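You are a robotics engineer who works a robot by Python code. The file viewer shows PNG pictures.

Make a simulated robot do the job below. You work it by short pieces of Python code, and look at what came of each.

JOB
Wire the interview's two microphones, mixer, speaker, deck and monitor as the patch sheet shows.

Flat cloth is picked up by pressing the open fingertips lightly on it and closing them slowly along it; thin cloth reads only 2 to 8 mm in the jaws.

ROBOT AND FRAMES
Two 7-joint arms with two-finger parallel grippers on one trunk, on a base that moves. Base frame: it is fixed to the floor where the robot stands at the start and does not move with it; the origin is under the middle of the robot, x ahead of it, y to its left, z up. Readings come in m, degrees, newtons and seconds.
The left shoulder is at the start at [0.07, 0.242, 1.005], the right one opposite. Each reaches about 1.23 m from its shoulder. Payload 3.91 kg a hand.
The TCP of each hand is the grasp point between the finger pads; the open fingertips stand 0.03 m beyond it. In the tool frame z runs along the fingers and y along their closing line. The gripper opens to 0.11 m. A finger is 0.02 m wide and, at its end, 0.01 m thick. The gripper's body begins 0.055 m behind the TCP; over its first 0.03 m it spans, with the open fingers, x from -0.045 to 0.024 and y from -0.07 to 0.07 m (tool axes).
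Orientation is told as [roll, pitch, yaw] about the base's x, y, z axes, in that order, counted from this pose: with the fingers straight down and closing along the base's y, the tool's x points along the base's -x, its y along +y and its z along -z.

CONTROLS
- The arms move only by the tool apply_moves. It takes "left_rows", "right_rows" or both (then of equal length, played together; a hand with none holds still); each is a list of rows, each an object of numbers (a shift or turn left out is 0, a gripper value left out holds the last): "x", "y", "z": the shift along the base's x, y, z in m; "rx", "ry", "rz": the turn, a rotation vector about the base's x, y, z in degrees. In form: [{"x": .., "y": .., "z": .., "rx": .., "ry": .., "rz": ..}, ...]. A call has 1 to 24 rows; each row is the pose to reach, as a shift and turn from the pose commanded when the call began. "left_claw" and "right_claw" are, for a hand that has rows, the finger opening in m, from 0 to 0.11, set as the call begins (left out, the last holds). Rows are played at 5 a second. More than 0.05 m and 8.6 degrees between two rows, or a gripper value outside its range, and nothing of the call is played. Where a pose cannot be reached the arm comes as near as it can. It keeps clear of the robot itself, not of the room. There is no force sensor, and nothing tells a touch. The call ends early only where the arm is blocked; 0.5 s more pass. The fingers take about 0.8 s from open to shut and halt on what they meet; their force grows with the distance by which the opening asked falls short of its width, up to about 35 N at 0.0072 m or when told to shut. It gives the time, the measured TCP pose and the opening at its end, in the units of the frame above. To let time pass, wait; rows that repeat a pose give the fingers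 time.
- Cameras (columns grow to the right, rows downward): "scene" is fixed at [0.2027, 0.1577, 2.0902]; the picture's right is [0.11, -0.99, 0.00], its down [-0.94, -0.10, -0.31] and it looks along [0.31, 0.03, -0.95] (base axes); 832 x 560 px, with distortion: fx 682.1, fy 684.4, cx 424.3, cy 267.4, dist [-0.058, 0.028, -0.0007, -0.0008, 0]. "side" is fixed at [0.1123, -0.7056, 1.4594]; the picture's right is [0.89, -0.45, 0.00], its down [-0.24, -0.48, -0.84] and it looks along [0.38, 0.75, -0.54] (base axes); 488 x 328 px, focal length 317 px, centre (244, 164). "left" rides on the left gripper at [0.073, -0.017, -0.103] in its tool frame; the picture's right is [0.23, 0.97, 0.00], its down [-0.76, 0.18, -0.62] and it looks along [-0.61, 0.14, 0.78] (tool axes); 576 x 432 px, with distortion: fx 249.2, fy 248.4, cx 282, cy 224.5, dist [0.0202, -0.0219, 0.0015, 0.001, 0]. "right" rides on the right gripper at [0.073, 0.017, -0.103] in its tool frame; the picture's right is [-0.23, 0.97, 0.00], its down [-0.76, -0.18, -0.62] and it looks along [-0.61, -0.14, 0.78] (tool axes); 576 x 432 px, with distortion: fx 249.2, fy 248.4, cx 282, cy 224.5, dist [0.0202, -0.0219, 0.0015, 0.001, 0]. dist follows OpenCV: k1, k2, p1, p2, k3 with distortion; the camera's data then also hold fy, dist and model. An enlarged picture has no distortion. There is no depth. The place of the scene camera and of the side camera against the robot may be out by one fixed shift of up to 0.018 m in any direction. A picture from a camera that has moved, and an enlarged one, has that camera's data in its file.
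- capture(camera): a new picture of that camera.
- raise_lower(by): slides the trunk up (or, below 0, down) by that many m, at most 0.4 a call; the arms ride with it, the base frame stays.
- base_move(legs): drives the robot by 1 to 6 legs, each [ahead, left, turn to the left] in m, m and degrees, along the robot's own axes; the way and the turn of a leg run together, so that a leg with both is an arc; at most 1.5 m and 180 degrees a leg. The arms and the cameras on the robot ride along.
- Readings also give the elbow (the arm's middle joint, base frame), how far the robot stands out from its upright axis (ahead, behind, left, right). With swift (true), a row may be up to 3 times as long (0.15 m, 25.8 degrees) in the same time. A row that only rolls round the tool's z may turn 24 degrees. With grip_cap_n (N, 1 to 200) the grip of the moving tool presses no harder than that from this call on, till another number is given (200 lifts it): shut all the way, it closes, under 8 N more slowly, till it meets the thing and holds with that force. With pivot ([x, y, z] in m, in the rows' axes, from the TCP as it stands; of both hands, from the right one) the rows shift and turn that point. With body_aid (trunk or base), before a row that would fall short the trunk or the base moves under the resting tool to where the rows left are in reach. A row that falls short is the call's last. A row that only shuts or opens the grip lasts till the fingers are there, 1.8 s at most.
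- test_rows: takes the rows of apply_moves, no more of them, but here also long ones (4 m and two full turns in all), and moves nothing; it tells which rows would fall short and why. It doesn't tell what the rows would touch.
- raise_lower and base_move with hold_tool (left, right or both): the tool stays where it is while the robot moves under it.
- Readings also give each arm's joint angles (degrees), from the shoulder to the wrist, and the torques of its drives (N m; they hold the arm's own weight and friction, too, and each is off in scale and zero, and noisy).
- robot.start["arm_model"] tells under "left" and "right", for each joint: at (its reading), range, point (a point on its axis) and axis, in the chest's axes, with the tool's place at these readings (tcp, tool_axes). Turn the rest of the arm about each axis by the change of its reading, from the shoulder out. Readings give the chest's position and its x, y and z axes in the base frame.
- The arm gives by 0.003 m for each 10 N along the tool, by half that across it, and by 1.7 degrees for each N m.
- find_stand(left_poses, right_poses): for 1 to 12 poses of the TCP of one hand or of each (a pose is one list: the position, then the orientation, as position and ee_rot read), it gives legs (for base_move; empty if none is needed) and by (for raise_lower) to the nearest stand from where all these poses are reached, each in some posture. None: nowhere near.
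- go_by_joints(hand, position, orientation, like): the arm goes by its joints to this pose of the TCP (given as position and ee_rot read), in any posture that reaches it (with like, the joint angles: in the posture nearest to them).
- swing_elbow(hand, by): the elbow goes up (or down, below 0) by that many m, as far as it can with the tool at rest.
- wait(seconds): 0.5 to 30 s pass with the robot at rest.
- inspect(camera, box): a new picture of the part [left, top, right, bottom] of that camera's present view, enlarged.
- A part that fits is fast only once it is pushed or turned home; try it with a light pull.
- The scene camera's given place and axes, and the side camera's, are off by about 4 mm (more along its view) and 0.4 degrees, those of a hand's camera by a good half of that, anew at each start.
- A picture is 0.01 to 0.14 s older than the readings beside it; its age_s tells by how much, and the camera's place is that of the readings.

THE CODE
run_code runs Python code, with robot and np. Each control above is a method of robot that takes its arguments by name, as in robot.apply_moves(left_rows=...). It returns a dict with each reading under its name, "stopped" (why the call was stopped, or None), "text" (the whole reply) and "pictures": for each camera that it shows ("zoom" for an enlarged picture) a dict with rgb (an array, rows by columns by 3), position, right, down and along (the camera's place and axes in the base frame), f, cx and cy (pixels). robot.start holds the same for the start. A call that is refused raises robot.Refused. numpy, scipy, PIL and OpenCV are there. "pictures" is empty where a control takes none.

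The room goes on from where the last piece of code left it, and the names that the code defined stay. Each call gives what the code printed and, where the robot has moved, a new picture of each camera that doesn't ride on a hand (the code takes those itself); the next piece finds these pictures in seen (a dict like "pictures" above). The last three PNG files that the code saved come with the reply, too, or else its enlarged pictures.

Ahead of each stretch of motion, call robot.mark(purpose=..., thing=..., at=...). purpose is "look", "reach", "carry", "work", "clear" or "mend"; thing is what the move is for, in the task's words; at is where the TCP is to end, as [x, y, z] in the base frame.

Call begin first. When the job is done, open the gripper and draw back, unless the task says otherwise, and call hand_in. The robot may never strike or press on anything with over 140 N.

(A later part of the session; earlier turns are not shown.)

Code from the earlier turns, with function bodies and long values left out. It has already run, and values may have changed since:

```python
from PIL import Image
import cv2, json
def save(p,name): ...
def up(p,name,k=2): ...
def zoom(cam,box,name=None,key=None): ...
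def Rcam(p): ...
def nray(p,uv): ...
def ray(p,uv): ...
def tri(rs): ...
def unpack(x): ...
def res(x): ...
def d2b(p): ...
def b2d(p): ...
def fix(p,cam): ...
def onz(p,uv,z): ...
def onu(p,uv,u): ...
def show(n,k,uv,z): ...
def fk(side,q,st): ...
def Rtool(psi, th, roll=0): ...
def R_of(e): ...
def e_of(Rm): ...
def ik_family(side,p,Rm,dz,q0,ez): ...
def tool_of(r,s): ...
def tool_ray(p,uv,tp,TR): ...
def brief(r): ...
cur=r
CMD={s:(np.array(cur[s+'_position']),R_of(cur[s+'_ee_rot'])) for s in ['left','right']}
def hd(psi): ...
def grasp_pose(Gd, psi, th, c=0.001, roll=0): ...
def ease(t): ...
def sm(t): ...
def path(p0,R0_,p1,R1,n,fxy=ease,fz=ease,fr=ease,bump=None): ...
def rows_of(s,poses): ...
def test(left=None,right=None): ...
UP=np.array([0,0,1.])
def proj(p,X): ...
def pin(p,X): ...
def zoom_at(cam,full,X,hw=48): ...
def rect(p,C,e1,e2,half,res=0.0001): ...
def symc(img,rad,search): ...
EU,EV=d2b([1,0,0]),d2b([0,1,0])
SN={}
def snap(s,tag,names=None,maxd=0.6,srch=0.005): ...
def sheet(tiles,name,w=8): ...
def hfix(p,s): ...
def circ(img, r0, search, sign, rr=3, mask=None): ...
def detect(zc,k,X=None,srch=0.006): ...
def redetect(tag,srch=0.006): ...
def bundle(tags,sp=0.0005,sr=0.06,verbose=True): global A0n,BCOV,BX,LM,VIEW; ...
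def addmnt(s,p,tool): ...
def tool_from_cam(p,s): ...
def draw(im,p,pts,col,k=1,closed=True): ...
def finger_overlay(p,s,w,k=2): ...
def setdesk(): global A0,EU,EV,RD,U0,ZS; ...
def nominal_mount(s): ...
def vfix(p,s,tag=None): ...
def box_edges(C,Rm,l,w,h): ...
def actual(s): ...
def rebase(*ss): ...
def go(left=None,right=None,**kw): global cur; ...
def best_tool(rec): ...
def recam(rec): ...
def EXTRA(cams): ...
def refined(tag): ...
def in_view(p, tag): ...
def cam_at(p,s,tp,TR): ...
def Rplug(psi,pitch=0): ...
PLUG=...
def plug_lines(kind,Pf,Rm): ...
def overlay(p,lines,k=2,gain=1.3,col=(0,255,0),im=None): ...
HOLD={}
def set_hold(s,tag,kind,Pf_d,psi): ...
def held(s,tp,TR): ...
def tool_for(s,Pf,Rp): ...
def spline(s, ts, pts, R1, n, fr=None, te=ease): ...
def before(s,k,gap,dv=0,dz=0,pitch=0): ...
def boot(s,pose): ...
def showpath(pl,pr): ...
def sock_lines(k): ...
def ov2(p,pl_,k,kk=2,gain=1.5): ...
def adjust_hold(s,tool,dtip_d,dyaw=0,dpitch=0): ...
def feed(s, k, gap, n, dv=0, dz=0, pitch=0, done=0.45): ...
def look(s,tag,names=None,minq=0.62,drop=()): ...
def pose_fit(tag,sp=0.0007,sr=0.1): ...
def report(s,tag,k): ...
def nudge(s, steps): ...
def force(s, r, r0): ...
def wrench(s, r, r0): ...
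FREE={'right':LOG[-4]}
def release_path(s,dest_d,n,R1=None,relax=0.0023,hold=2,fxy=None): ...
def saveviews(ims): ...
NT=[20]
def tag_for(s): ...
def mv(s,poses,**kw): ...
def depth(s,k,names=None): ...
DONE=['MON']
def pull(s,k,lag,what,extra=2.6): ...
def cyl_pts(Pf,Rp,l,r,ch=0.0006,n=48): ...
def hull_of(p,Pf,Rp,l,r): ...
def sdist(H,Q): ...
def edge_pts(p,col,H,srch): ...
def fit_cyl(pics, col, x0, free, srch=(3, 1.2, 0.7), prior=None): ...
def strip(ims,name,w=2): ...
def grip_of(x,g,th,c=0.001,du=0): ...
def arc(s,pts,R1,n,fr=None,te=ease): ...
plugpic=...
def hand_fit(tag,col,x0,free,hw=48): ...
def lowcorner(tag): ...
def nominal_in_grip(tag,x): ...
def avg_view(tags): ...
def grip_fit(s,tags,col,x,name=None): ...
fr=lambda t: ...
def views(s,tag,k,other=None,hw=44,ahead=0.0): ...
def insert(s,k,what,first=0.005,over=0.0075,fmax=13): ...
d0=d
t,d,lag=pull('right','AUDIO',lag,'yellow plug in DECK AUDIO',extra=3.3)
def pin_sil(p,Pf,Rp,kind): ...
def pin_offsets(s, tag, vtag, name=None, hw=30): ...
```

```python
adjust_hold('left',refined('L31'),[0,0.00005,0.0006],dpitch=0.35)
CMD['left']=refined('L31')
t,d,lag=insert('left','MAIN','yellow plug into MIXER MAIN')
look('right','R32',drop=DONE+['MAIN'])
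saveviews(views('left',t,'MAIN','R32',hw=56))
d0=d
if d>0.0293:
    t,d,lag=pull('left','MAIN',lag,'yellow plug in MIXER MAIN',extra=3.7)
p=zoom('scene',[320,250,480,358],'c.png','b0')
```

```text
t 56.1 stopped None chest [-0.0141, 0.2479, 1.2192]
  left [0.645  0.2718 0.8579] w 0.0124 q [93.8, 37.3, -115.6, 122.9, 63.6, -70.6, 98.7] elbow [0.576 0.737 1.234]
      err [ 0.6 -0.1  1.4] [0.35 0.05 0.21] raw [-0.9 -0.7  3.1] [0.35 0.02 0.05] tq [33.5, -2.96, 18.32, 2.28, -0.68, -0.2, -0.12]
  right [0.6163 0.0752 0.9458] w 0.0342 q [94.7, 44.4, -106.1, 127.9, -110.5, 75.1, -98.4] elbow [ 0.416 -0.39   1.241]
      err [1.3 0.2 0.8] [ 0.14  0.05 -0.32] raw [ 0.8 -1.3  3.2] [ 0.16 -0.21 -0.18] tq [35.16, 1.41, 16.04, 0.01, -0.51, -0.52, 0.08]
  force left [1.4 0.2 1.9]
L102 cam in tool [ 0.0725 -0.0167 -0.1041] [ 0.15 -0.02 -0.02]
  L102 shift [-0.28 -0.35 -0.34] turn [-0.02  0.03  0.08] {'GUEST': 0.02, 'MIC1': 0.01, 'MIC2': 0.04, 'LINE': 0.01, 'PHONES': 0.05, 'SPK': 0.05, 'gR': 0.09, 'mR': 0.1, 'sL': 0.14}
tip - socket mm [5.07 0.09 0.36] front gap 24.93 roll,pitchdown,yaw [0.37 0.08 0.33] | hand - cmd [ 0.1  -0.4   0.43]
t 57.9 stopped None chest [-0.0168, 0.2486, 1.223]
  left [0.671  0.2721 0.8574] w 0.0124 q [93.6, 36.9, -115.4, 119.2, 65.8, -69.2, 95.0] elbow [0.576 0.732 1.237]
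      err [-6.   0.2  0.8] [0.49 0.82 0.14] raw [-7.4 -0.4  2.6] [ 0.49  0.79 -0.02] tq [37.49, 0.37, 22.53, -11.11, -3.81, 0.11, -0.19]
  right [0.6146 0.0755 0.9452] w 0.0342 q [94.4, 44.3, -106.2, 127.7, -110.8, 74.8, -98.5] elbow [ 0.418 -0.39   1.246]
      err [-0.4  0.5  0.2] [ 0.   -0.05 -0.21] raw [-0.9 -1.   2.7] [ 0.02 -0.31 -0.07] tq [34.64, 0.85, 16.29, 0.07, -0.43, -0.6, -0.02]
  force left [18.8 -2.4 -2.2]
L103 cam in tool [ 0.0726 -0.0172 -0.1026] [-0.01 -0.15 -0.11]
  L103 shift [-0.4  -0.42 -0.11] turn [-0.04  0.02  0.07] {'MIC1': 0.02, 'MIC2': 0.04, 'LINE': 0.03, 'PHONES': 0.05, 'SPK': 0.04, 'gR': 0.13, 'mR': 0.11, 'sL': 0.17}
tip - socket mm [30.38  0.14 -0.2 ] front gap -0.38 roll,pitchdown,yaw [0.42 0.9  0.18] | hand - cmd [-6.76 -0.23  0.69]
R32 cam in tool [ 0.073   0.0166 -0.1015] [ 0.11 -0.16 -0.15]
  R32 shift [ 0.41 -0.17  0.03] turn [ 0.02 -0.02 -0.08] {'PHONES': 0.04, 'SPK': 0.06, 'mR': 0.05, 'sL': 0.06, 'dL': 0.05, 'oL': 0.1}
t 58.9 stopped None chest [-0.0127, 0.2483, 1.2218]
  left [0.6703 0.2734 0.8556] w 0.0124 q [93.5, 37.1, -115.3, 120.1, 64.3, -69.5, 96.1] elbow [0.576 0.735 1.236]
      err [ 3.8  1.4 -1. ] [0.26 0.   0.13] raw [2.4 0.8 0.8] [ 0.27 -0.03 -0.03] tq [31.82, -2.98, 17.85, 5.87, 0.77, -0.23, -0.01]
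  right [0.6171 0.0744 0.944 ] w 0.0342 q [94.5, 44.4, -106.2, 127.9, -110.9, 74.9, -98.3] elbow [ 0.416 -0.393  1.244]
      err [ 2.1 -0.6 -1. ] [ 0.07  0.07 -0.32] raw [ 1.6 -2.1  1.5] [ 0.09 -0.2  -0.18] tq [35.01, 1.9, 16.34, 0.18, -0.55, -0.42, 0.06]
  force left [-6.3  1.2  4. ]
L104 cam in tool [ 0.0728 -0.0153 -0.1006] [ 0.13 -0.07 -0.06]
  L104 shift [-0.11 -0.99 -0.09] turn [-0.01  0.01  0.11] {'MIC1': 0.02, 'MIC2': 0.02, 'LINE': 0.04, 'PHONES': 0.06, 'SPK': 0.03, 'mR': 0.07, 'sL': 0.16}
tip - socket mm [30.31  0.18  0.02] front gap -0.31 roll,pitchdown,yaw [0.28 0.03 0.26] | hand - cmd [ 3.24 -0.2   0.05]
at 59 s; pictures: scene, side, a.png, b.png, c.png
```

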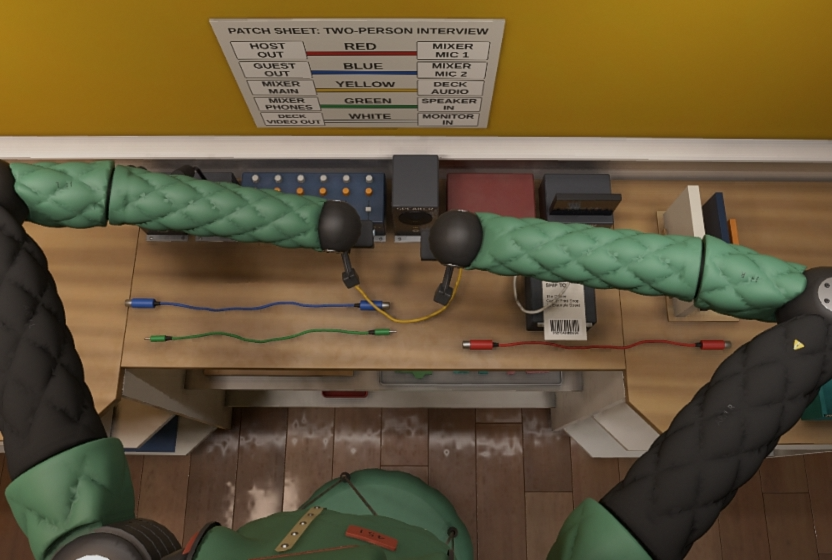

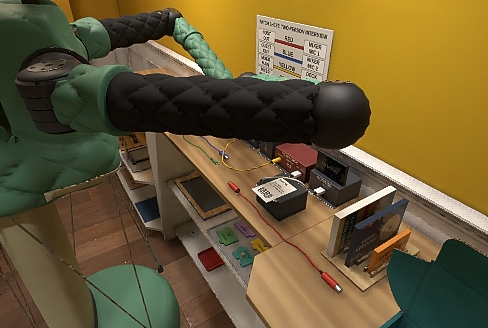

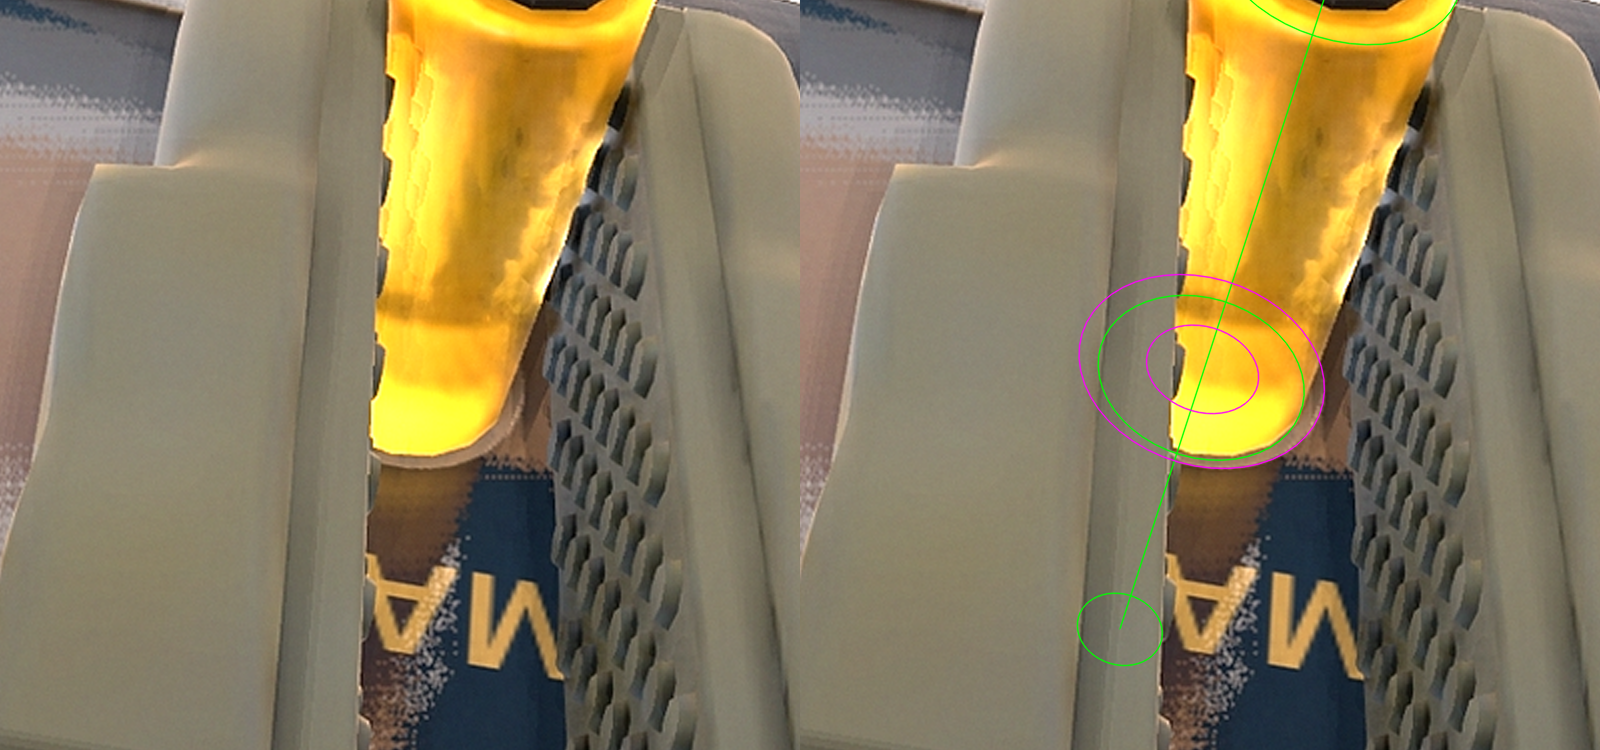

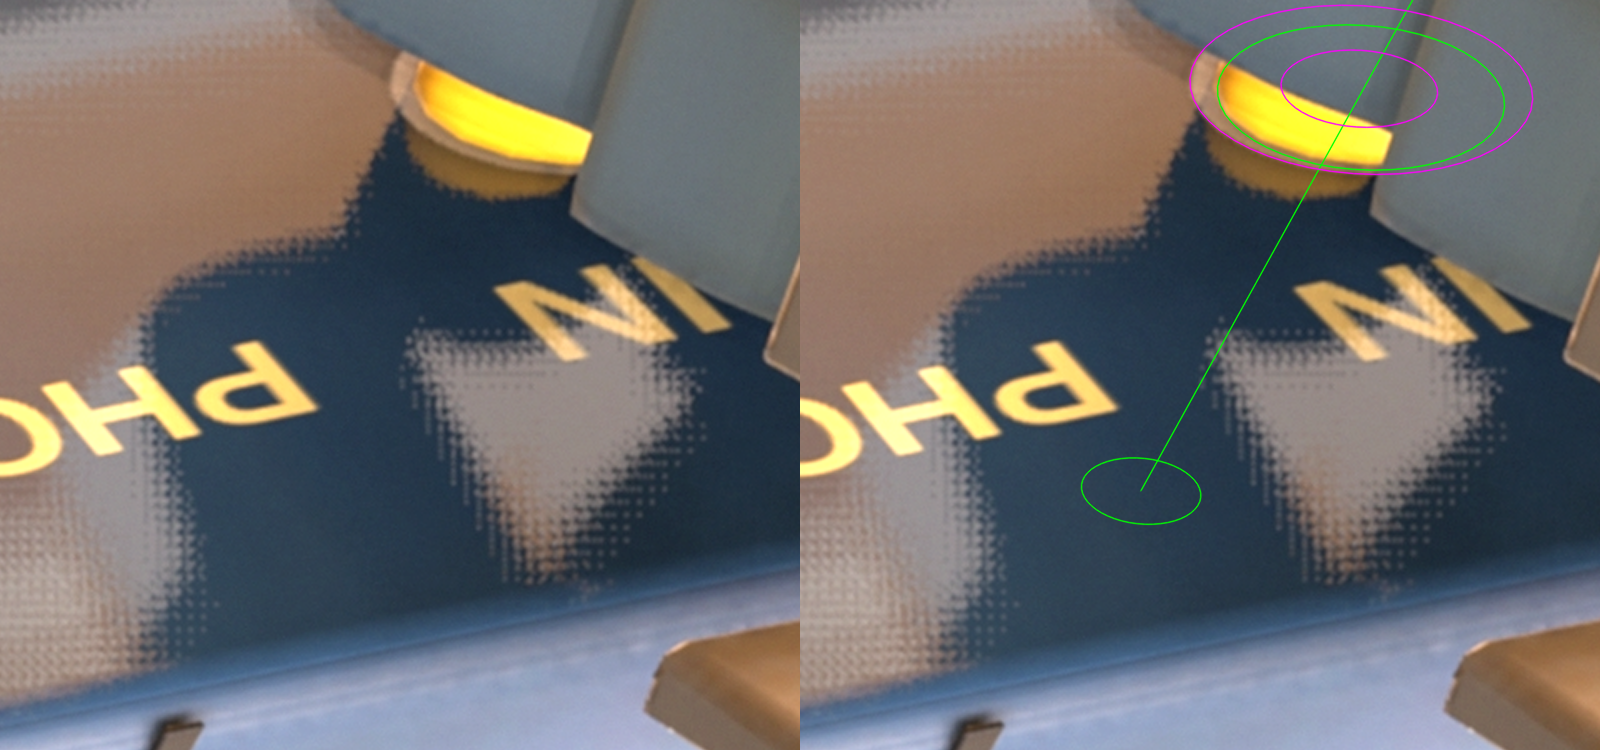

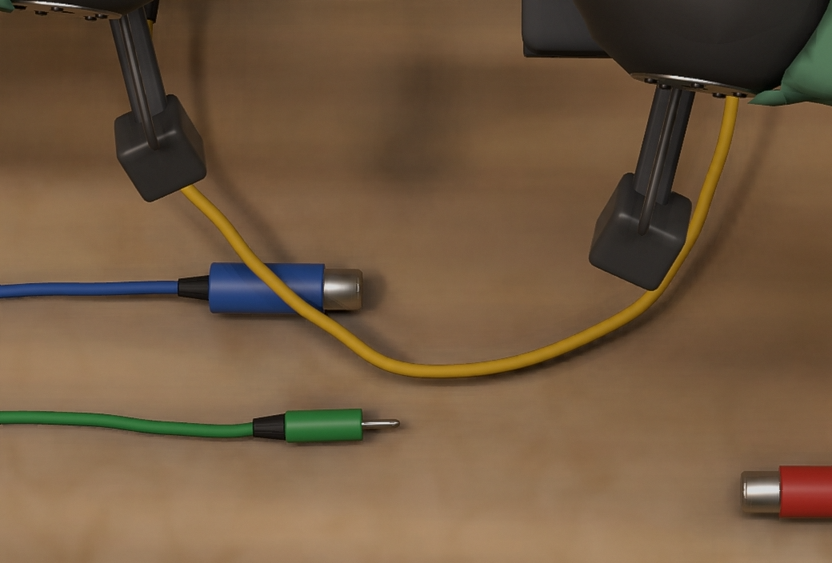

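```python
DONE.append('MAIN'); ZT=0.800
def scene_fit(col,x0,hw=35):
    full=fix(robot.capture(camera='scene')['pictures']['scene'],'scene'); x0=np.array(x0,float)
    z=fix(zoom_at('scene',full,d2b(x0[:3]-0.5*x0[5]*hd(x0[3])),hw),'scene')
    x,im=fit_cyl([z],col,x0,[0,1,3,5,6],srch=(5,2,1,0.7)); return x,im
BL,i1=scene_fit('blue',[0.553,0.692,ZT+.0095,90,0,.043,.0095])
GL,i2=scene_fit('green',[0.486,0.647,ZT+.006,91,0,.028,.006]); GR,i3=scene_fit('green',[0.502,0.190,ZT+.006,-89,0,.028,.006])
strip(i1+i2+i3,'a.png')
gL=grip_of(BL,0.023,15,c=0.0015)
CMD['right']=refined('R32')
p0=CMD['left'][0]+EU*lag[0]; R0_=CMD['left'][1]; keep=CMD['left']; CMD['left']=(p0,R0_)
n=22
pl=[(p0,R0_)]*2+arc('left',[p0+d2b([-0.004,0,0.04]),d2b([0.60,0.36,0.935]),d2b([0.557,0.60,0.915]),gL[0]+0.045*UP],gL[1],n-2,fr=lambda t:ease((t-0.2)/0.8)); CMD['left']=keep
BRexp=np.array([0.552,0.205+0.078,ZT+.0095,-90,0,.043,.0095]); gR=grip_of(BRexp,0.023,15,c=0.0015)
pr=[CMD['right']]*7+arc('right',[d2b([0.575,0.19,0.935]),gR[0]+0.055*UP],gR[1],n-7)
showpath(pl,pr); t=test(pl,pr)
```

```text
fit blue [0.5533 0.6891 0.8095] [89.29  0.  ] [42.51  9.17] med mm 0.066 145
fit green [0.4843 0.6458 0.806 ] [92.06  0.  ] [24.76  5.71] med mm 0.042 154
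fit green [0.5006 0.19   0.806 ] [-87.94   0.  ] [27.56  5.76] med mm 0.03 160
[0.67  0.272 0.857] [0.615 0.075 0.946] boots 0.223
[0.67  0.272 0.857] [0.615 0.075 0.946] boots 0.223
[0.669 0.272 0.87 ] [0.615 0.075 0.946] boots 0.217
[0.668 0.272 0.887] [0.615 0.075 0.946] boots 0.212
[0.661 0.275 0.905] [0.615 0.075 0.946] boots 0.209
[0.648 0.289 0.916] [0.615 0.075 0.946] boots 0.218
[0.633 0.306 0.925] [0.615 0.075 0.946] boots 0.232
[0.618 0.327 0.931] [0.611 0.085 0.946] boots 0.239
[0.604 0.351 0.935] [0.606 0.097 0.945] boots 0.246
[0.594 0.377 0.935] [0.6   0.111 0.944] boots 0.254
[0.586 0.406 0.934] [0.594 0.128 0.943] boots 0.262
[0.579 0.435 0.933] [0.588 0.146 0.941] boots 0.268
[0.574 0.464 0.931] [0.582 0.165 0.939] boots 0.274
[0.569 0.493 0.929] [0.576 0.185 0.936] boots 0.278
[0.565 0.521 0.926] [0.571 0.206 0.932] boots 0.283
[0.562 0.549 0.923] [0.567 0.226 0.927] boots 0.287
[0.56  0.574 0.919] [0.563 0.245 0.92 ] boots 0.291
[0.557 0.598 0.915] [0.559 0.262 0.913] boots 0.296
[0.555 0.619 0.908] [0.557 0.278 0.906] boots 0.299
[0.554 0.636 0.897] [0.554 0.292 0.899] boots 0.301
[0.553 0.649 0.887] [0.553 0.303 0.893] boots 0.303
[0.553 0.66  0.878] [0.552 0.312 0.888] boots 0.305
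every row is in reach
at 59 s; pictures: scene, side, a.png
```

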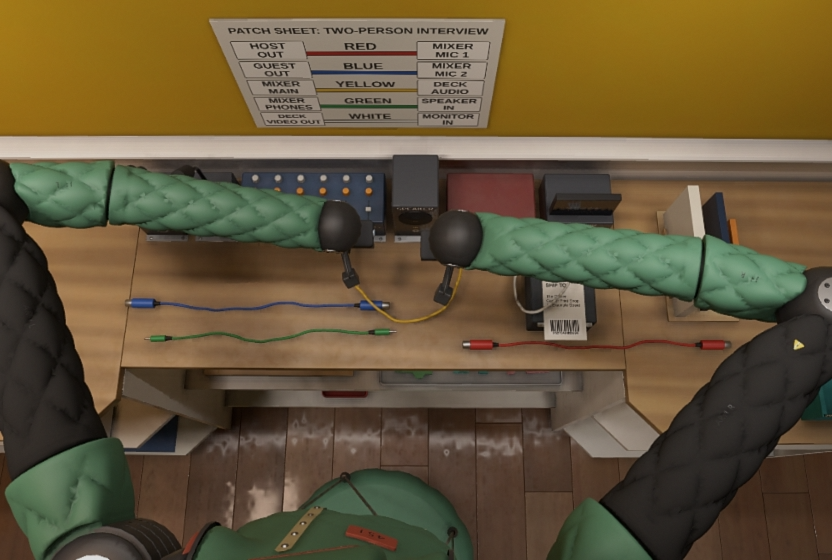

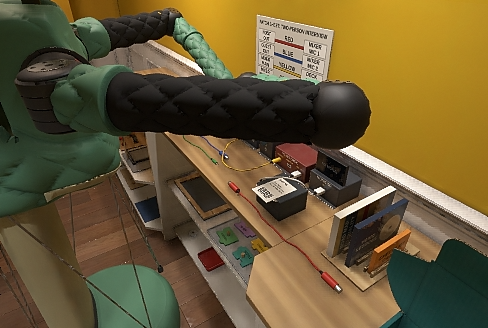

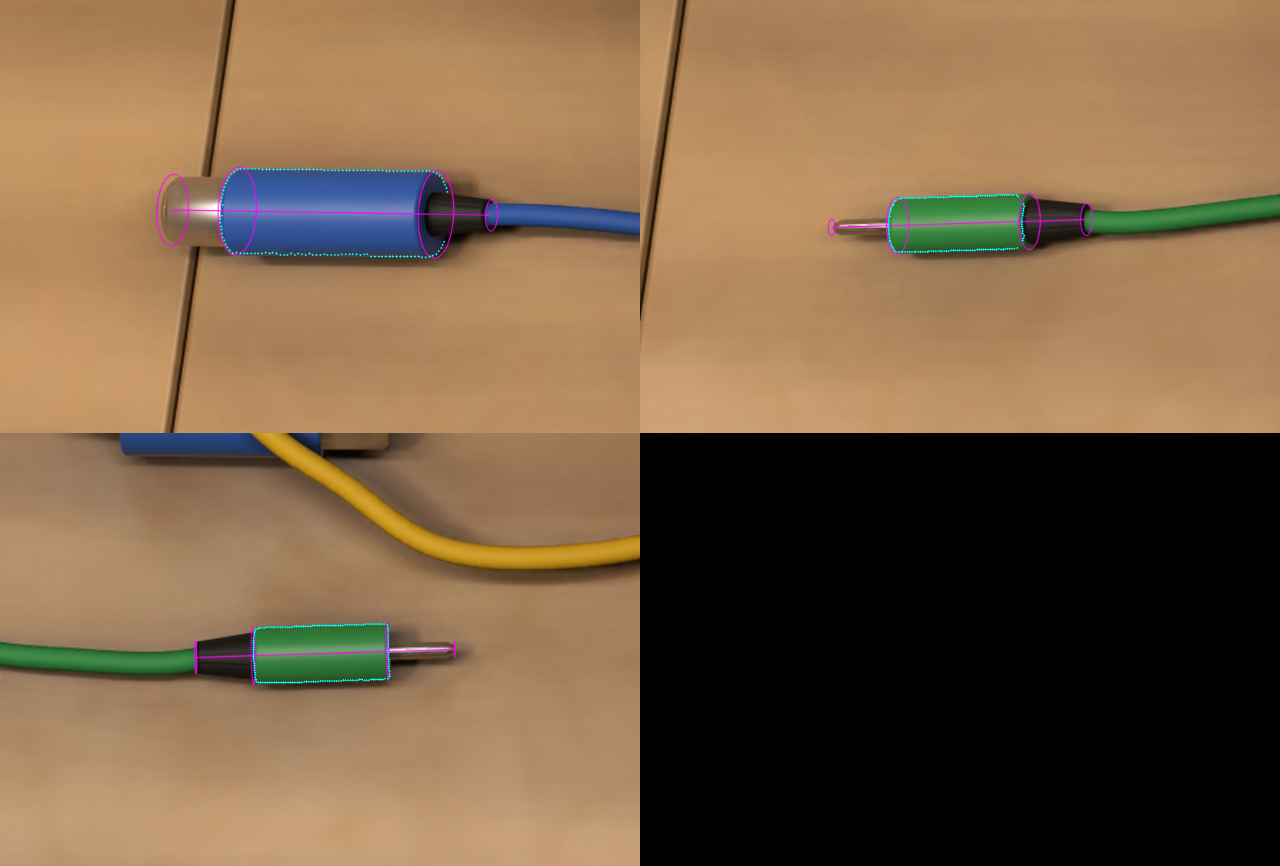

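```python
robot.mark(purpose='reach',thing='blue lead plugs',at=list(gL[0]))
r=go(pl,pr,left_claw=0.036,right_claw=0.042)
a=look('left','L33',drop=DONE); b=look('right','R33',drop=DONE)
Image.fromarray(np.hstack([a['full']['rgb'],b['full']['rgb']])).save('a.png')
BL2,i1=fit_cyl([plugpic('L33',BL,56)],'blue',BL,[0,1,3,5,6]); strip(i1,'b.png')
```

```text
t 64.4 stopped None chest [-0.0159, 0.2537, 1.2202]
  left [0.5535 0.6599 0.8793] w 0.0365 q [96.2, 80.8, -117.6, 132.1, 68.0, -86.6, 149.8] elbow [0.268 0.996 1.216]
      err [0.6 0.1 1.2] [0.03 0.34 0.01] raw [-0.9 -0.5  2.9] [ 0.06  0.34 -0.14] tq [15.21, -7.24, 16.47, 3.72, -0.09, -0.28, -0.11]
  right [0.5529 0.3117 0.8866] w 0.0426 q [81.8, 13.1, -98.9, 114.1, -100.5, 98.0, 6.0] elbow [ 0.56  -0.139  1.139]
      err [ 0.9 -0.6 -1.5] [0.12 0.19 0.34] raw [ 0.  -1.7  1.8] [-0.13  0.12  0.13] tq [39.22, 1.48, 17.03, 2.26, -0.18, -0.31, 0.01]
L33 cam in tool [ 0.0731 -0.0159 -0.1054] [ 0.12  0.04 -0.08]
  L33 shift [-0.46  0.43 -0.08] turn [-0.01  0.03  0.04] {'HOST': 0.03, 'hL': 0.15}
R33 cam in tool [ 0.0736  0.0193 -0.1035] [0.06 0.02 0.01]
  R33 shift [-0.25  0.53  0.15] turn [-0.03  0.01  0.01] {'AUX': 0.03, 'PHONES': 0.03, 'sL': 0.07}
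fit blue [0.5535 0.6894 0.8095] [89.54  0.  ] [42.46  9.34] med mm 0.025 146
at 64 s; pictures: scene, side, a.png, b.png
```

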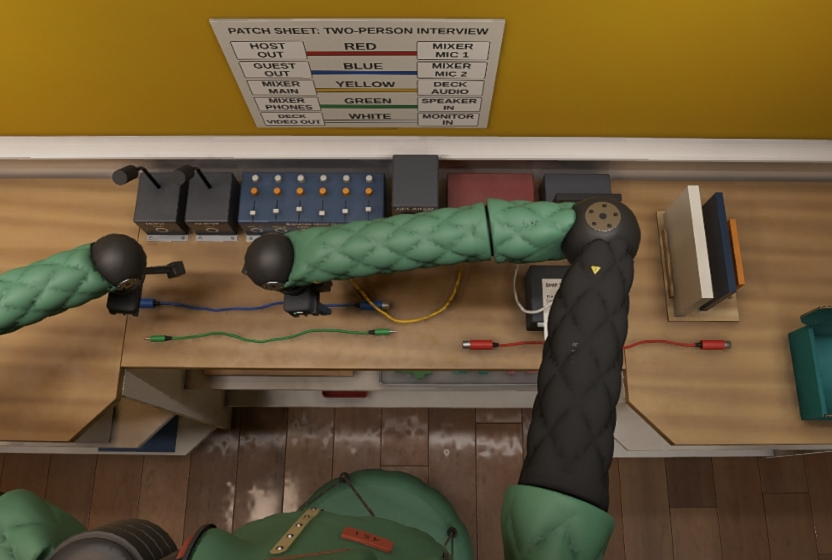

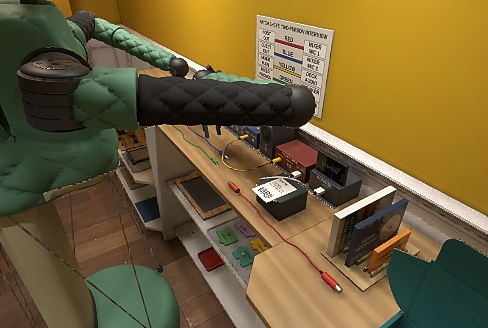

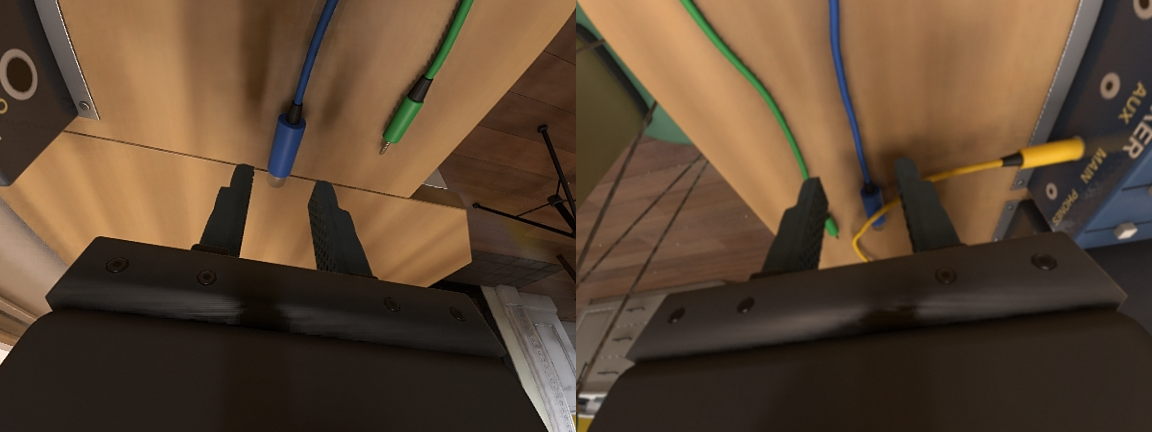

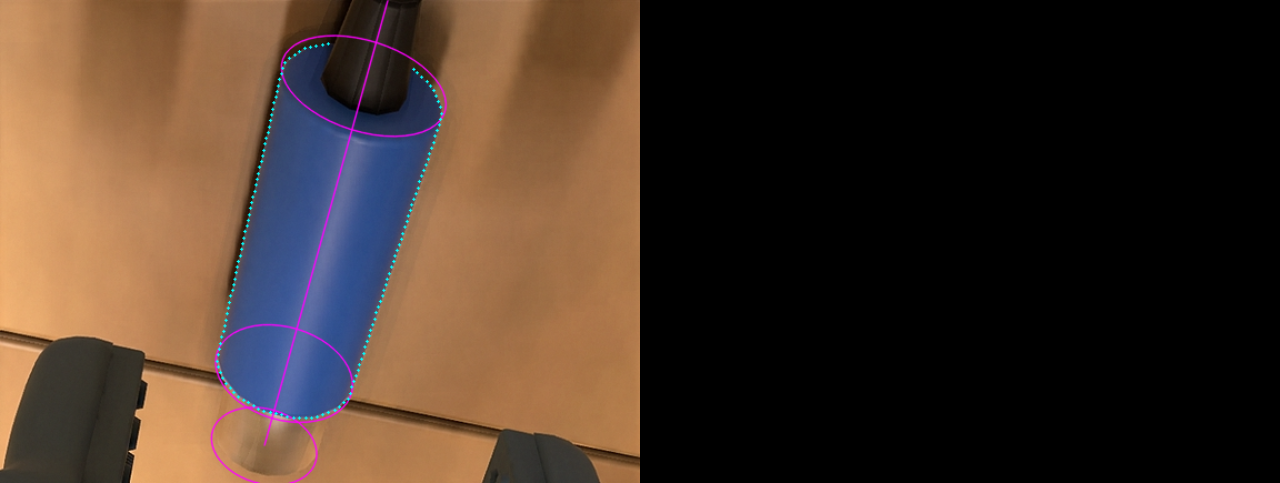

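```python
PLUG['xlr'].update(l=0.0425,r=0.0093); BL=BL2.copy(); BL[5:]=(.0425,.0093)
CMD['left']=refined('L33')
gL=grip_of(BL,0.023,15,c=0.0015)
pl=path(*CMD['left'],*gL,4,fxy=lambda t:sm(t/0.5),fz=sm)
robot.mark(purpose='reach',thing='blue lead left plug',at=list(gL[0]))
r=go(pl,None)
look('left','L34',drop=DONE); xl,i0=hand_fit('L34','blue',BL,[0,1,3,5,6],hw=56); print('corner',lowcorner('L34'))
assert np.linalg.norm(xl[:2]-BL[:2])<0.003
r=go([CMD['left']],None,left_claw=0.0)
look('left','L35',drop=DONE); plugpic('L35',BL,56)
i1=grip_fit('left',['L34','L35'],'blue',BL)
assert 0.016<cur['left_gripper_width']<0.02
pl=path(*CMD['left'],CMD['left'][0]+d2b([0,0.085,0.015]),CMD['left'][1],6,fxy=sm,fz=lambda t:sm(t/0.6))
robot.mark(purpose='carry',thing='blue lead, out from under the yellow loop',at=list(pl[-1][0]))
r=go(pl,None)
b=look('right','R36',drop=DONE); up(b['full'],'b.png'); strip(i0+i1,'a.png')
```

```text
t 65.6 stopped None chest [-0.0157, 0.2543, 1.2216]
  left [0.5519 0.66   0.8333] w 0.0365 q [93.3, 78.9, -120.5, 130.3, 64.0, -82.2, 151.9] elbow [0.285 0.992 1.211]
      err [-1.3 -0.   0.2] [-0.01  0.05 -0.2 ] raw [-2.3  0.3  2. ] [ 0.08  0.44 -0.29] tq [15.94, -3.94, 15.36, 5.19, -0.22, -0.16, -0.13]
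  right [0.553  0.3117 0.8865] w 0.0426 q [81.8, 13.1, -99.0, 114.1, -100.6, 98.0, 6.0] elbow [ 0.56  -0.139  1.139]
      err [ 1.  -0.6 -1.6] [0.12 0.21 0.33] raw [ 0.2 -1.7  1.7] [-0.13  0.14  0.12] tq [39.46, 0.98, 17.45, 2.26, -0.22, -0.19, 0.09]
L34 cam in tool [ 0.0709 -0.0162 -0.104 ] [-0.02 -0.02 -0.2 ]
  L34 shift [0.18 0.24 0.46] turn [ 0.03 -0.02  0.  ] {'hL': 0.04}
fit blue [0.5532 0.6892 0.8095] [89.47  0.  ] [42.42  9.39] med mm 0.018 145
corner [0.5527 0.6575 0.8015]
t 66.3 stopped None chest [-0.0158, 0.2542, 1.2215]
  left [0.5532 0.6596 0.8345] w 0.0173 q [93.3, 78.9, -120.4, 130.2, 64.3, -82.2, 152.3] elbow [0.288 0.991 1.21 ]
      err [ 0.  -0.4  1.5] [-0.06  0.06  0.31] raw [-1.  -0.2  3.2] [0.03 0.46 0.21] tq [16.27, -3.6, 15.78, 4.96, -0.16, -0.23, -0.09]
  right [0.553  0.3116 0.8866] w 0.0426 q [81.8, 13.1, -99.0, 114.1, -100.6, 98.0, 6.0] elbow [ 0.56  -0.139  1.139]
      err [ 1.  -0.7 -1.5] [0.12 0.21 0.32] raw [ 0.2 -1.8  1.8] [-0.13  0.13  0.11] tq [38.93, 0.83, 17.27, 2.58, -0.2, -0.2, 0.08]
L35 cam in tool [ 0.0707 -0.0171 -0.105 ] [ 0.1   0.03 -0.1 ]
  L35 shift [-0.21  0.19 -0.03] turn [0.01 0.01 0.02] {'hL': 0.02}
fit blue [0.5529 0.6891 0.8095] [89.58  0.  ] [42.5  9.3] med mm 0.067 100
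left hold [-0.0228  0.0001  0.0306] lean 15.0
t 67.8 stopped None chest [-0.0162, 0.2546, 1.2207]
  left [0.5527 0.7439 0.8496] w 0.0173 q [93.5, 88.3, -117.3, 127.6, 64.5, -82.4, 140.1] elbow [0.203 1.02  1.205]
      err [-0.1 -0.3  1.4] [-0.11 -0.1   0.17] raw [-1.5 -0.8  3.3] [-0.02  0.34  0.1 ] tq [12.11, -5.42, 16.65, 4.4, -0.27, -0.2, -0.12]
  right [0.553  0.3115 0.8866] w 0.0426 q [81.8, 13.1, -99.0, 114.0, -100.6, 98.0, 5.9] elbow [ 0.56  -0.141  1.141]
      err [ 1.  -0.8 -1.5] [0.12 0.2  0.32] raw [ 0.1 -1.9  1.8] [-0.13  0.12  0.11] tq [38.68, 1.89, 17.33, 2.38, -0.24, -0.24, 0.0]
R36 cam in tool [ 0.0736  0.0193 -0.1035] [0.08 0.02 0.03]
  R36 shift [-0.37  0.69 -0.02] turn [-0.14  0.    0.05] {'AUX': 0.04, 'PHONES': 0.1, 'sL': 0.28, 'dL': 1.46}
at 68 s; pictures: scene, side, b.png, a.png
```

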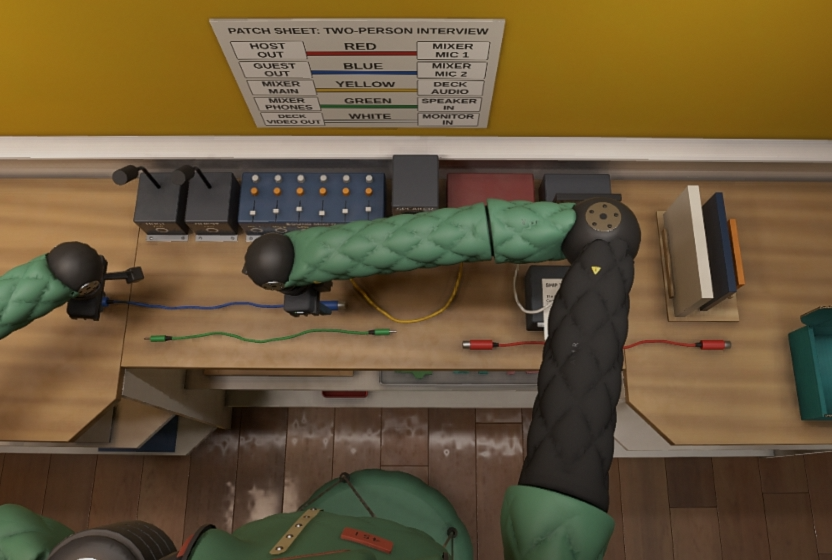

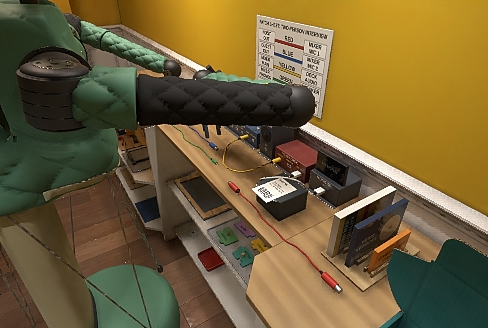

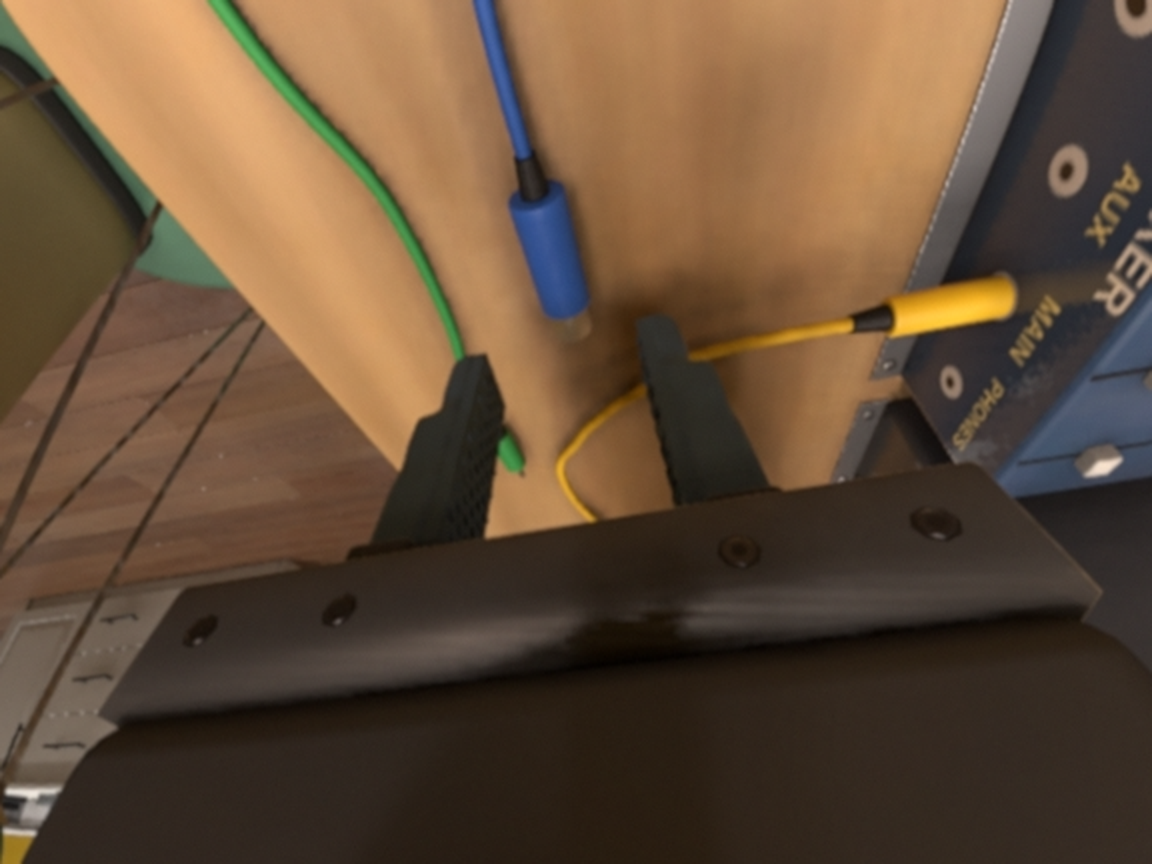

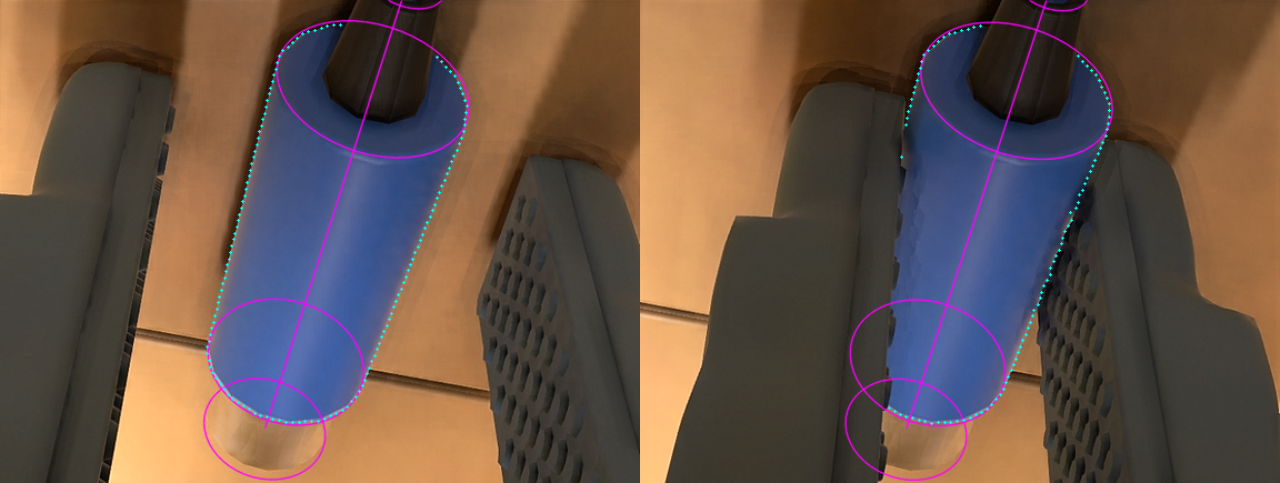

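```python
SN['R36']['obs'].pop('dL'); pose_fit('R36'); CMD['right']=refined('R36')
p=in_view(b['full'],'R36'); f0=onz(p,(565/2,300/2),ZT+.0095)
BR,i0=fit_cyl([plugpic('R36',np.array([*f0,-90,0,.0425,.0093]),56)],'blue',[*f0,-90,0,.0425,.0093],[0,1,3,5,6],srch=(5,3,1.5,0.7))
assert abs(BR[5]-.0425)<.0015 and abs(BR[6]-.0093)<.0005
BR[5:]=(.0425,.0093); gR=grip_of(BR,0.023,15,c=0.0015)
pr=path(*CMD['right'],*gR,4,fxy=lambda t:sm(t/0.5),fz=sm)
robot.mark(purpose='reach',thing='blue lead right plug',at=list(gR[0]))
r=go(None,pr)
look('right','R37',drop=DONE+['dL']); xr,i1=hand_fit('R37','blue',BR,[0,1,3,5,6],hw=56); print('corner',lowcorner('R37'))
assert np.linalg.norm(xr[:2]-BR[:2])<0.003
r=go(None,[CMD['right']],right_claw=0.0)
look('right','R38',drop=DONE+['dL']); plugpic('R38',BR,56)
i2=grip_fit('right',['R37','R38'],'blue',BR); strip(i0+i1+i2,'a.png')
eR=before('right','MIC2',0.006); eL=before('left','GUEST',0.03,dv=0.06,dz=0.06)
print(b2d(eR[0]),b2d(eL[0]))
n=17; fr=lambda t:ease((t-0.05)/0.9)
pr=arc('right',[d2b([0.565,0.33,0.875]),d2b([0.605,0.385,0.885]),eR[0]],eR[1],n,fr)
pl=arc('left',[d2b([0.562,0.70,0.89]),d2b([0.595,0.635,0.918]),eL[0]],eL[1],n,fr)
print(np.linalg.norm(boot('left',CMD['left'])-boot('right',CMD['right'])))
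showpath(pl,pr); t=test(pl,pr)
```

```text
R36 shift [-0.25  0.53  0.17] turn [-0.03  0.01  0.  ] {'AUX': 0.03, 'PHONES': 0.03, 'sL': 0.09}
fit blue [0.551  0.2902 0.8095] [-89.24   0.  ] [42.32  9.39] med mm 0.036 146
t 69.1 stopped None chest [-0.0161, 0.2545, 1.2207]
  left [0.5527 0.7443 0.8498] w 0.0173 q [93.5, 88.3, -117.3, 127.6, 64.5, -82.4, 140.0] elbow [0.199 1.015 1.208]
      err [-0.1  0.1  1.6] [-0.05 -0.12  0.18] raw [-1.5 -0.5  3.5] [0.04 0.32 0.12] tq [12.25, -4.03, 16.65, 3.66, -0.18, -0.11, -0.13]
  right [0.5504 0.3197 0.8335] w 0.0426 q [78.8, 11.8, -102.1, 111.6, -104.7, 95.6, 5.9] elbow [ 0.559 -0.127  1.112]
      err [-0.2  0.2  0.4] [ 0.06 -0.08 -0.44] raw [-1.4 -1.6  2.3] [-0.12  0.05 -0.31] tq [38.93, 1.28, 17.33, 3.02, -0.29, -0.26, 0.07]
R37 cam in tool [ 0.0739  0.0178 -0.1025] [ 0.07 -0.05 -0.  ]
  R37 shift [0. 0. 0.] turn [0. 0. 0.] {}
fit blue [0.551  0.2902 0.8095] [-89.23   0.  ] [42.38  9.48] med mm 0.031 143
corner [0.5501 0.3213 0.8022]
t 69.6 stopped None chest [-0.016, 0.2547, 1.2206]
  left [0.5528 0.7445 0.8496] w 0.0173 q [93.5, 88.3, -117.3, 127.6, 64.5, -82.4, 140.0] elbow [0.199 1.015 1.208]
      err [-0.   0.3  1.4] [-0.05 -0.1   0.19] raw [-1.4 -0.3  3.3] [0.04 0.34 0.13] tq [12.11, -4.94, 16.77, 4.09, -0.25, -0.29, -0.1]
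  right [0.5505 0.3198 0.8341] w 0.0176 q [78.8, 11.8, -102.0, 111.6, -104.6, 95.7, 5.8] elbow [ 0.557 -0.127  1.114]
      err [-0.1  0.4  1.1] [-0.02  0.01 -0.46] raw [-1.3 -1.4  3. ] [-0.19  0.14 -0.33] tq [39.45, 1.42, 17.46, 3.71, -0.2, -0.25, 0.01]
R38 cam in tool [ 0.0731  0.0179 -0.1039] [ 0.07 -0.02 -0.01]
  R38 shift [0. 0. 0.] turn [0. 0. 0.] {}
fit blue [0.5501 0.2898 0.8095] [-89.68   0.  ] [42.5  9.3] med mm 0.092 109
right hold [-0.0224 -0.0001  0.0311] lean 14.96
[0.6464 0.4054 0.856 ] [0.6222 0.6012 0.9154]
0.37562420683956466
[0.553 0.74  0.853] [0.551 0.32  0.84 ] boots 0.371
[0.554 0.735 0.859] [0.553 0.32  0.847] boots 0.366
[0.555 0.728 0.866] [0.555 0.322 0.855] boots 0.358
[0.556 0.721 0.874] [0.558 0.324 0.864] boots 0.349
[0.559 0.712 0.881] [0.563 0.328 0.873] boots 0.338
[0.561 0.702 0.888] [0.57  0.336 0.878] boots 0.323
[0.565 0.692 0.895] [0.577 0.346 0.88 ] boots 0.306
[0.569 0.681 0.902] [0.583 0.357 0.882] boots 0.288
[0.575 0.67  0.908] [0.59  0.367 0.884] boots 0.272
[0.581 0.659 0.913] [0.597 0.377 0.885] boots 0.256
[0.587 0.648 0.916] [0.606 0.386 0.885] boots 0.243
[0.593 0.637 0.918] [0.615 0.392 0.882] boots 0.232
[0.6   0.628 0.918] [0.623 0.397 0.877] boots 0.224
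[0.607 0.619 0.918] [0.631 0.4   0.871] boots 0.218
[0.613 0.612 0.917] [0.637 0.403 0.865] boots 0.214
[0.618 0.606 0.916] [0.642 0.404 0.86 ] boots 0.211
[0.622 0.601 0.915] [0.646 0.405 0.856] boots 0.206
every row is in reach
at 70 s; pictures: scene, side, a.png
```

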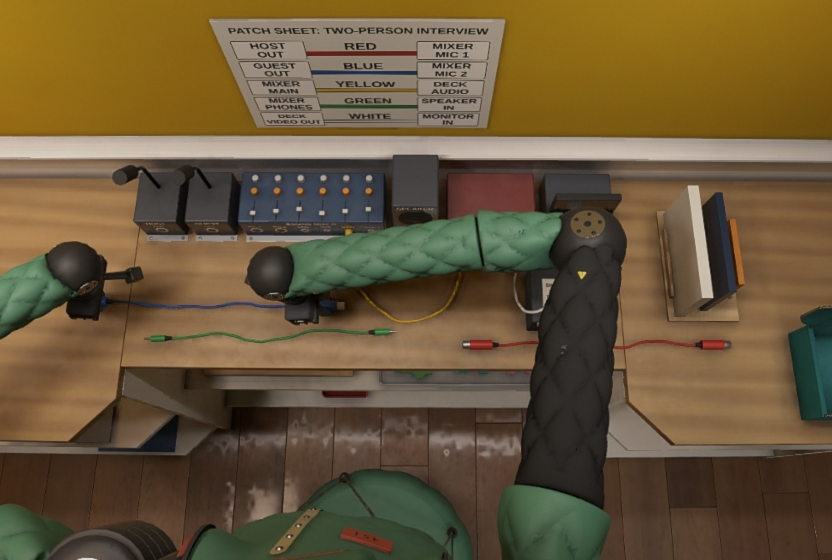

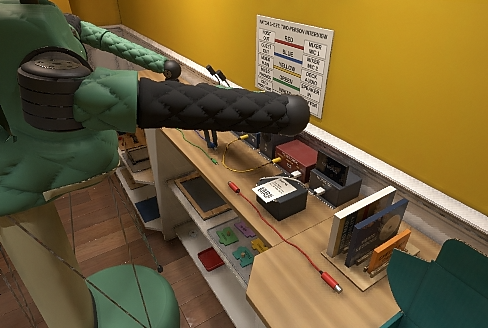

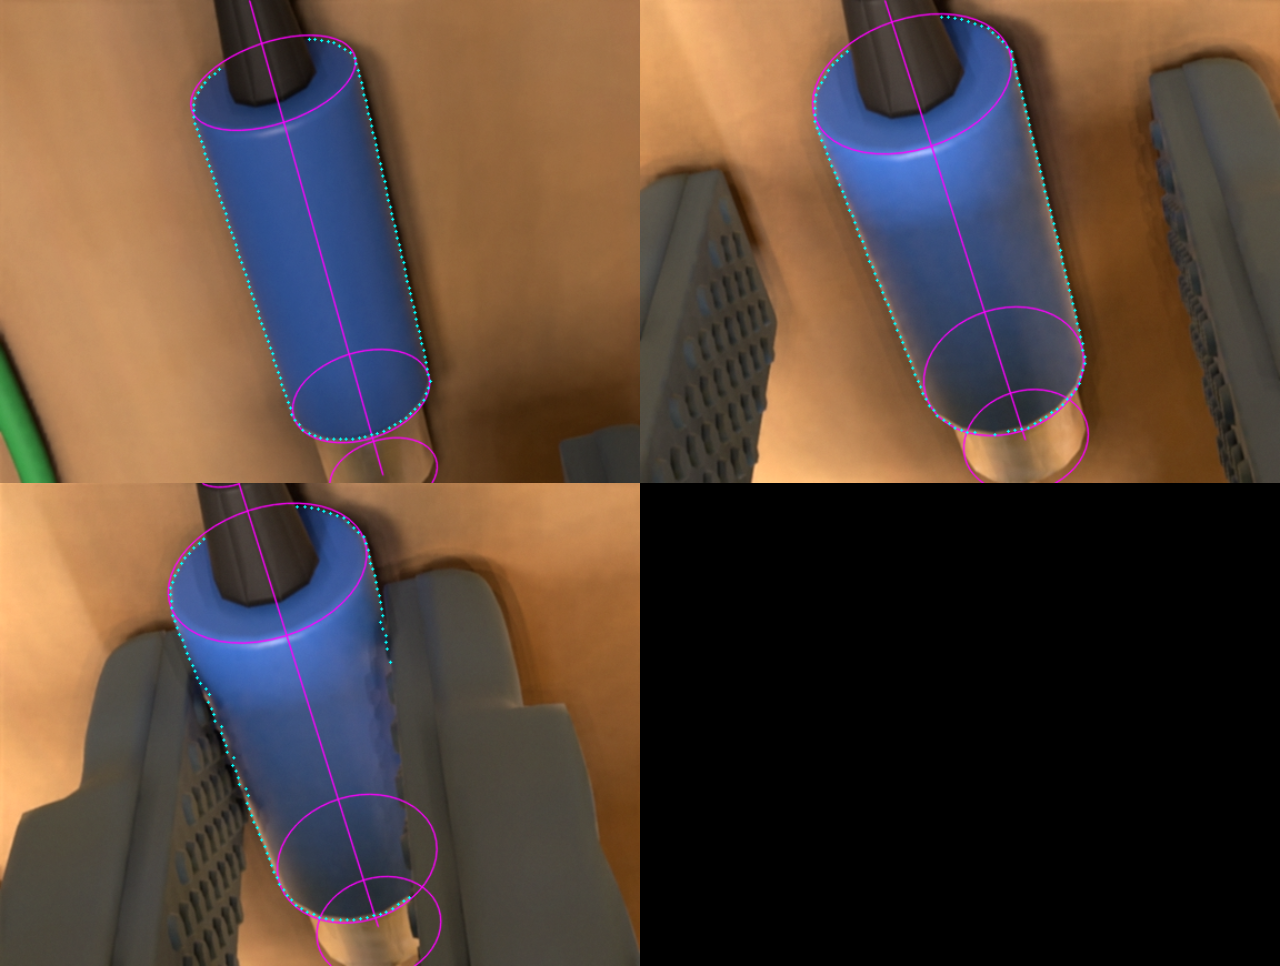

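```python
robot.mark(purpose='carry',thing='blue lead to MIXER MIC 2',at=list(eR[0]))
r=go(pl,pr); FREE['right']=r
a=look('left','L39',drop=DONE+['MIC2']); b=look('right','R39',drop=DONE+['MIC2'])
report('right','R39','MIC2')
ims=views('right','R39','MIC2','L39',hw=56,ahead=0.005)
Image.fromarray(np.hstack([ims[0][750:],ims[1][750:]])).save('a.png')
Image.fromarray(np.hstack([pin_offsets('right','R39','R39'),pin_offsets('right','R39','L39',hw=36)])).save('b.png')
Image.fromarray(np.hstack([a['full']['rgb'],b['full']['rgb']])).save('c.png')
```

```text
t 73.5 stopped None chest [-0.0157, 0.2553, 1.219]
  left [0.6222 0.6008 0.9146] w 0.0173 q [102.0, 79.3, -118.3, 131.6, 66.5, -68.6, 63.1] elbow [0.282 0.992 1.23 ]
      err [-0.  -0.4 -0.8] [-0.31  0.15  0.09] raw [-1.4 -1.   1.1] [0.12 0.07 0.03] tq [17.33, -10.46, 17.6, 2.58, -0.27, 0.1, -0.14]
  right [0.6477 0.4059 0.8557] w 0.0176 q [87.2, 6.5, -106.4, 104.3, -112.7, 75.5, -83.2] elbow [ 0.58  -0.079  1.184]
      err [ 1.3  0.5 -0.3] [0.07 0.21 0.43] raw [-0.4 -1.2  2.3] [-0.02  0.07  0.12] tq [41.01, 1.37, 17.77, 0.2, -0.52, -0.52, 0.08]
L39 cam in tool [ 0.0732 -0.0175 -0.1026] [-0.07 -0.08 -0.13]
  L39 shift [0.16 0.29 0.48] turn [-0.02 -0.02  0.04] {'GUEST': 0.05, 'MIC1': 0.02, 'hL': 0.04, 'gL': 0.05, 'gR': 0.1, 'mL': 0.07}
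R39 cam in tool [ 0.0716  0.0175 -0.1025] [ 0.02 -0.16 -0.1 ]
  R39 shift [0.16 0.2  0.18] turn [ 0.01 -0.02  0.05] {'GUEST': 0.03, 'MIC1': 0.02, 'AUX': 0.02, 'PHONES': 0.03, 'gL': 0.03, 'gR': 0.09, 'mL': 0.07, 'sL': 0.06}
tip - socket mm [-5.5   0.88 -0.39] front gap 19.5 roll,pitchdown,yaw [0.07 0.27 0.43] | hand - cmd [ 0.61  0.51 -0.18]
R39 px/mm 31.8 n (desk) [-0.01  0.99 -0.15]
L39 px/mm 31.8 n (desk) [-0.01  0.68 -0.73]
at 73 s; pictures: scene, side, a.png, b.png, c.png
```

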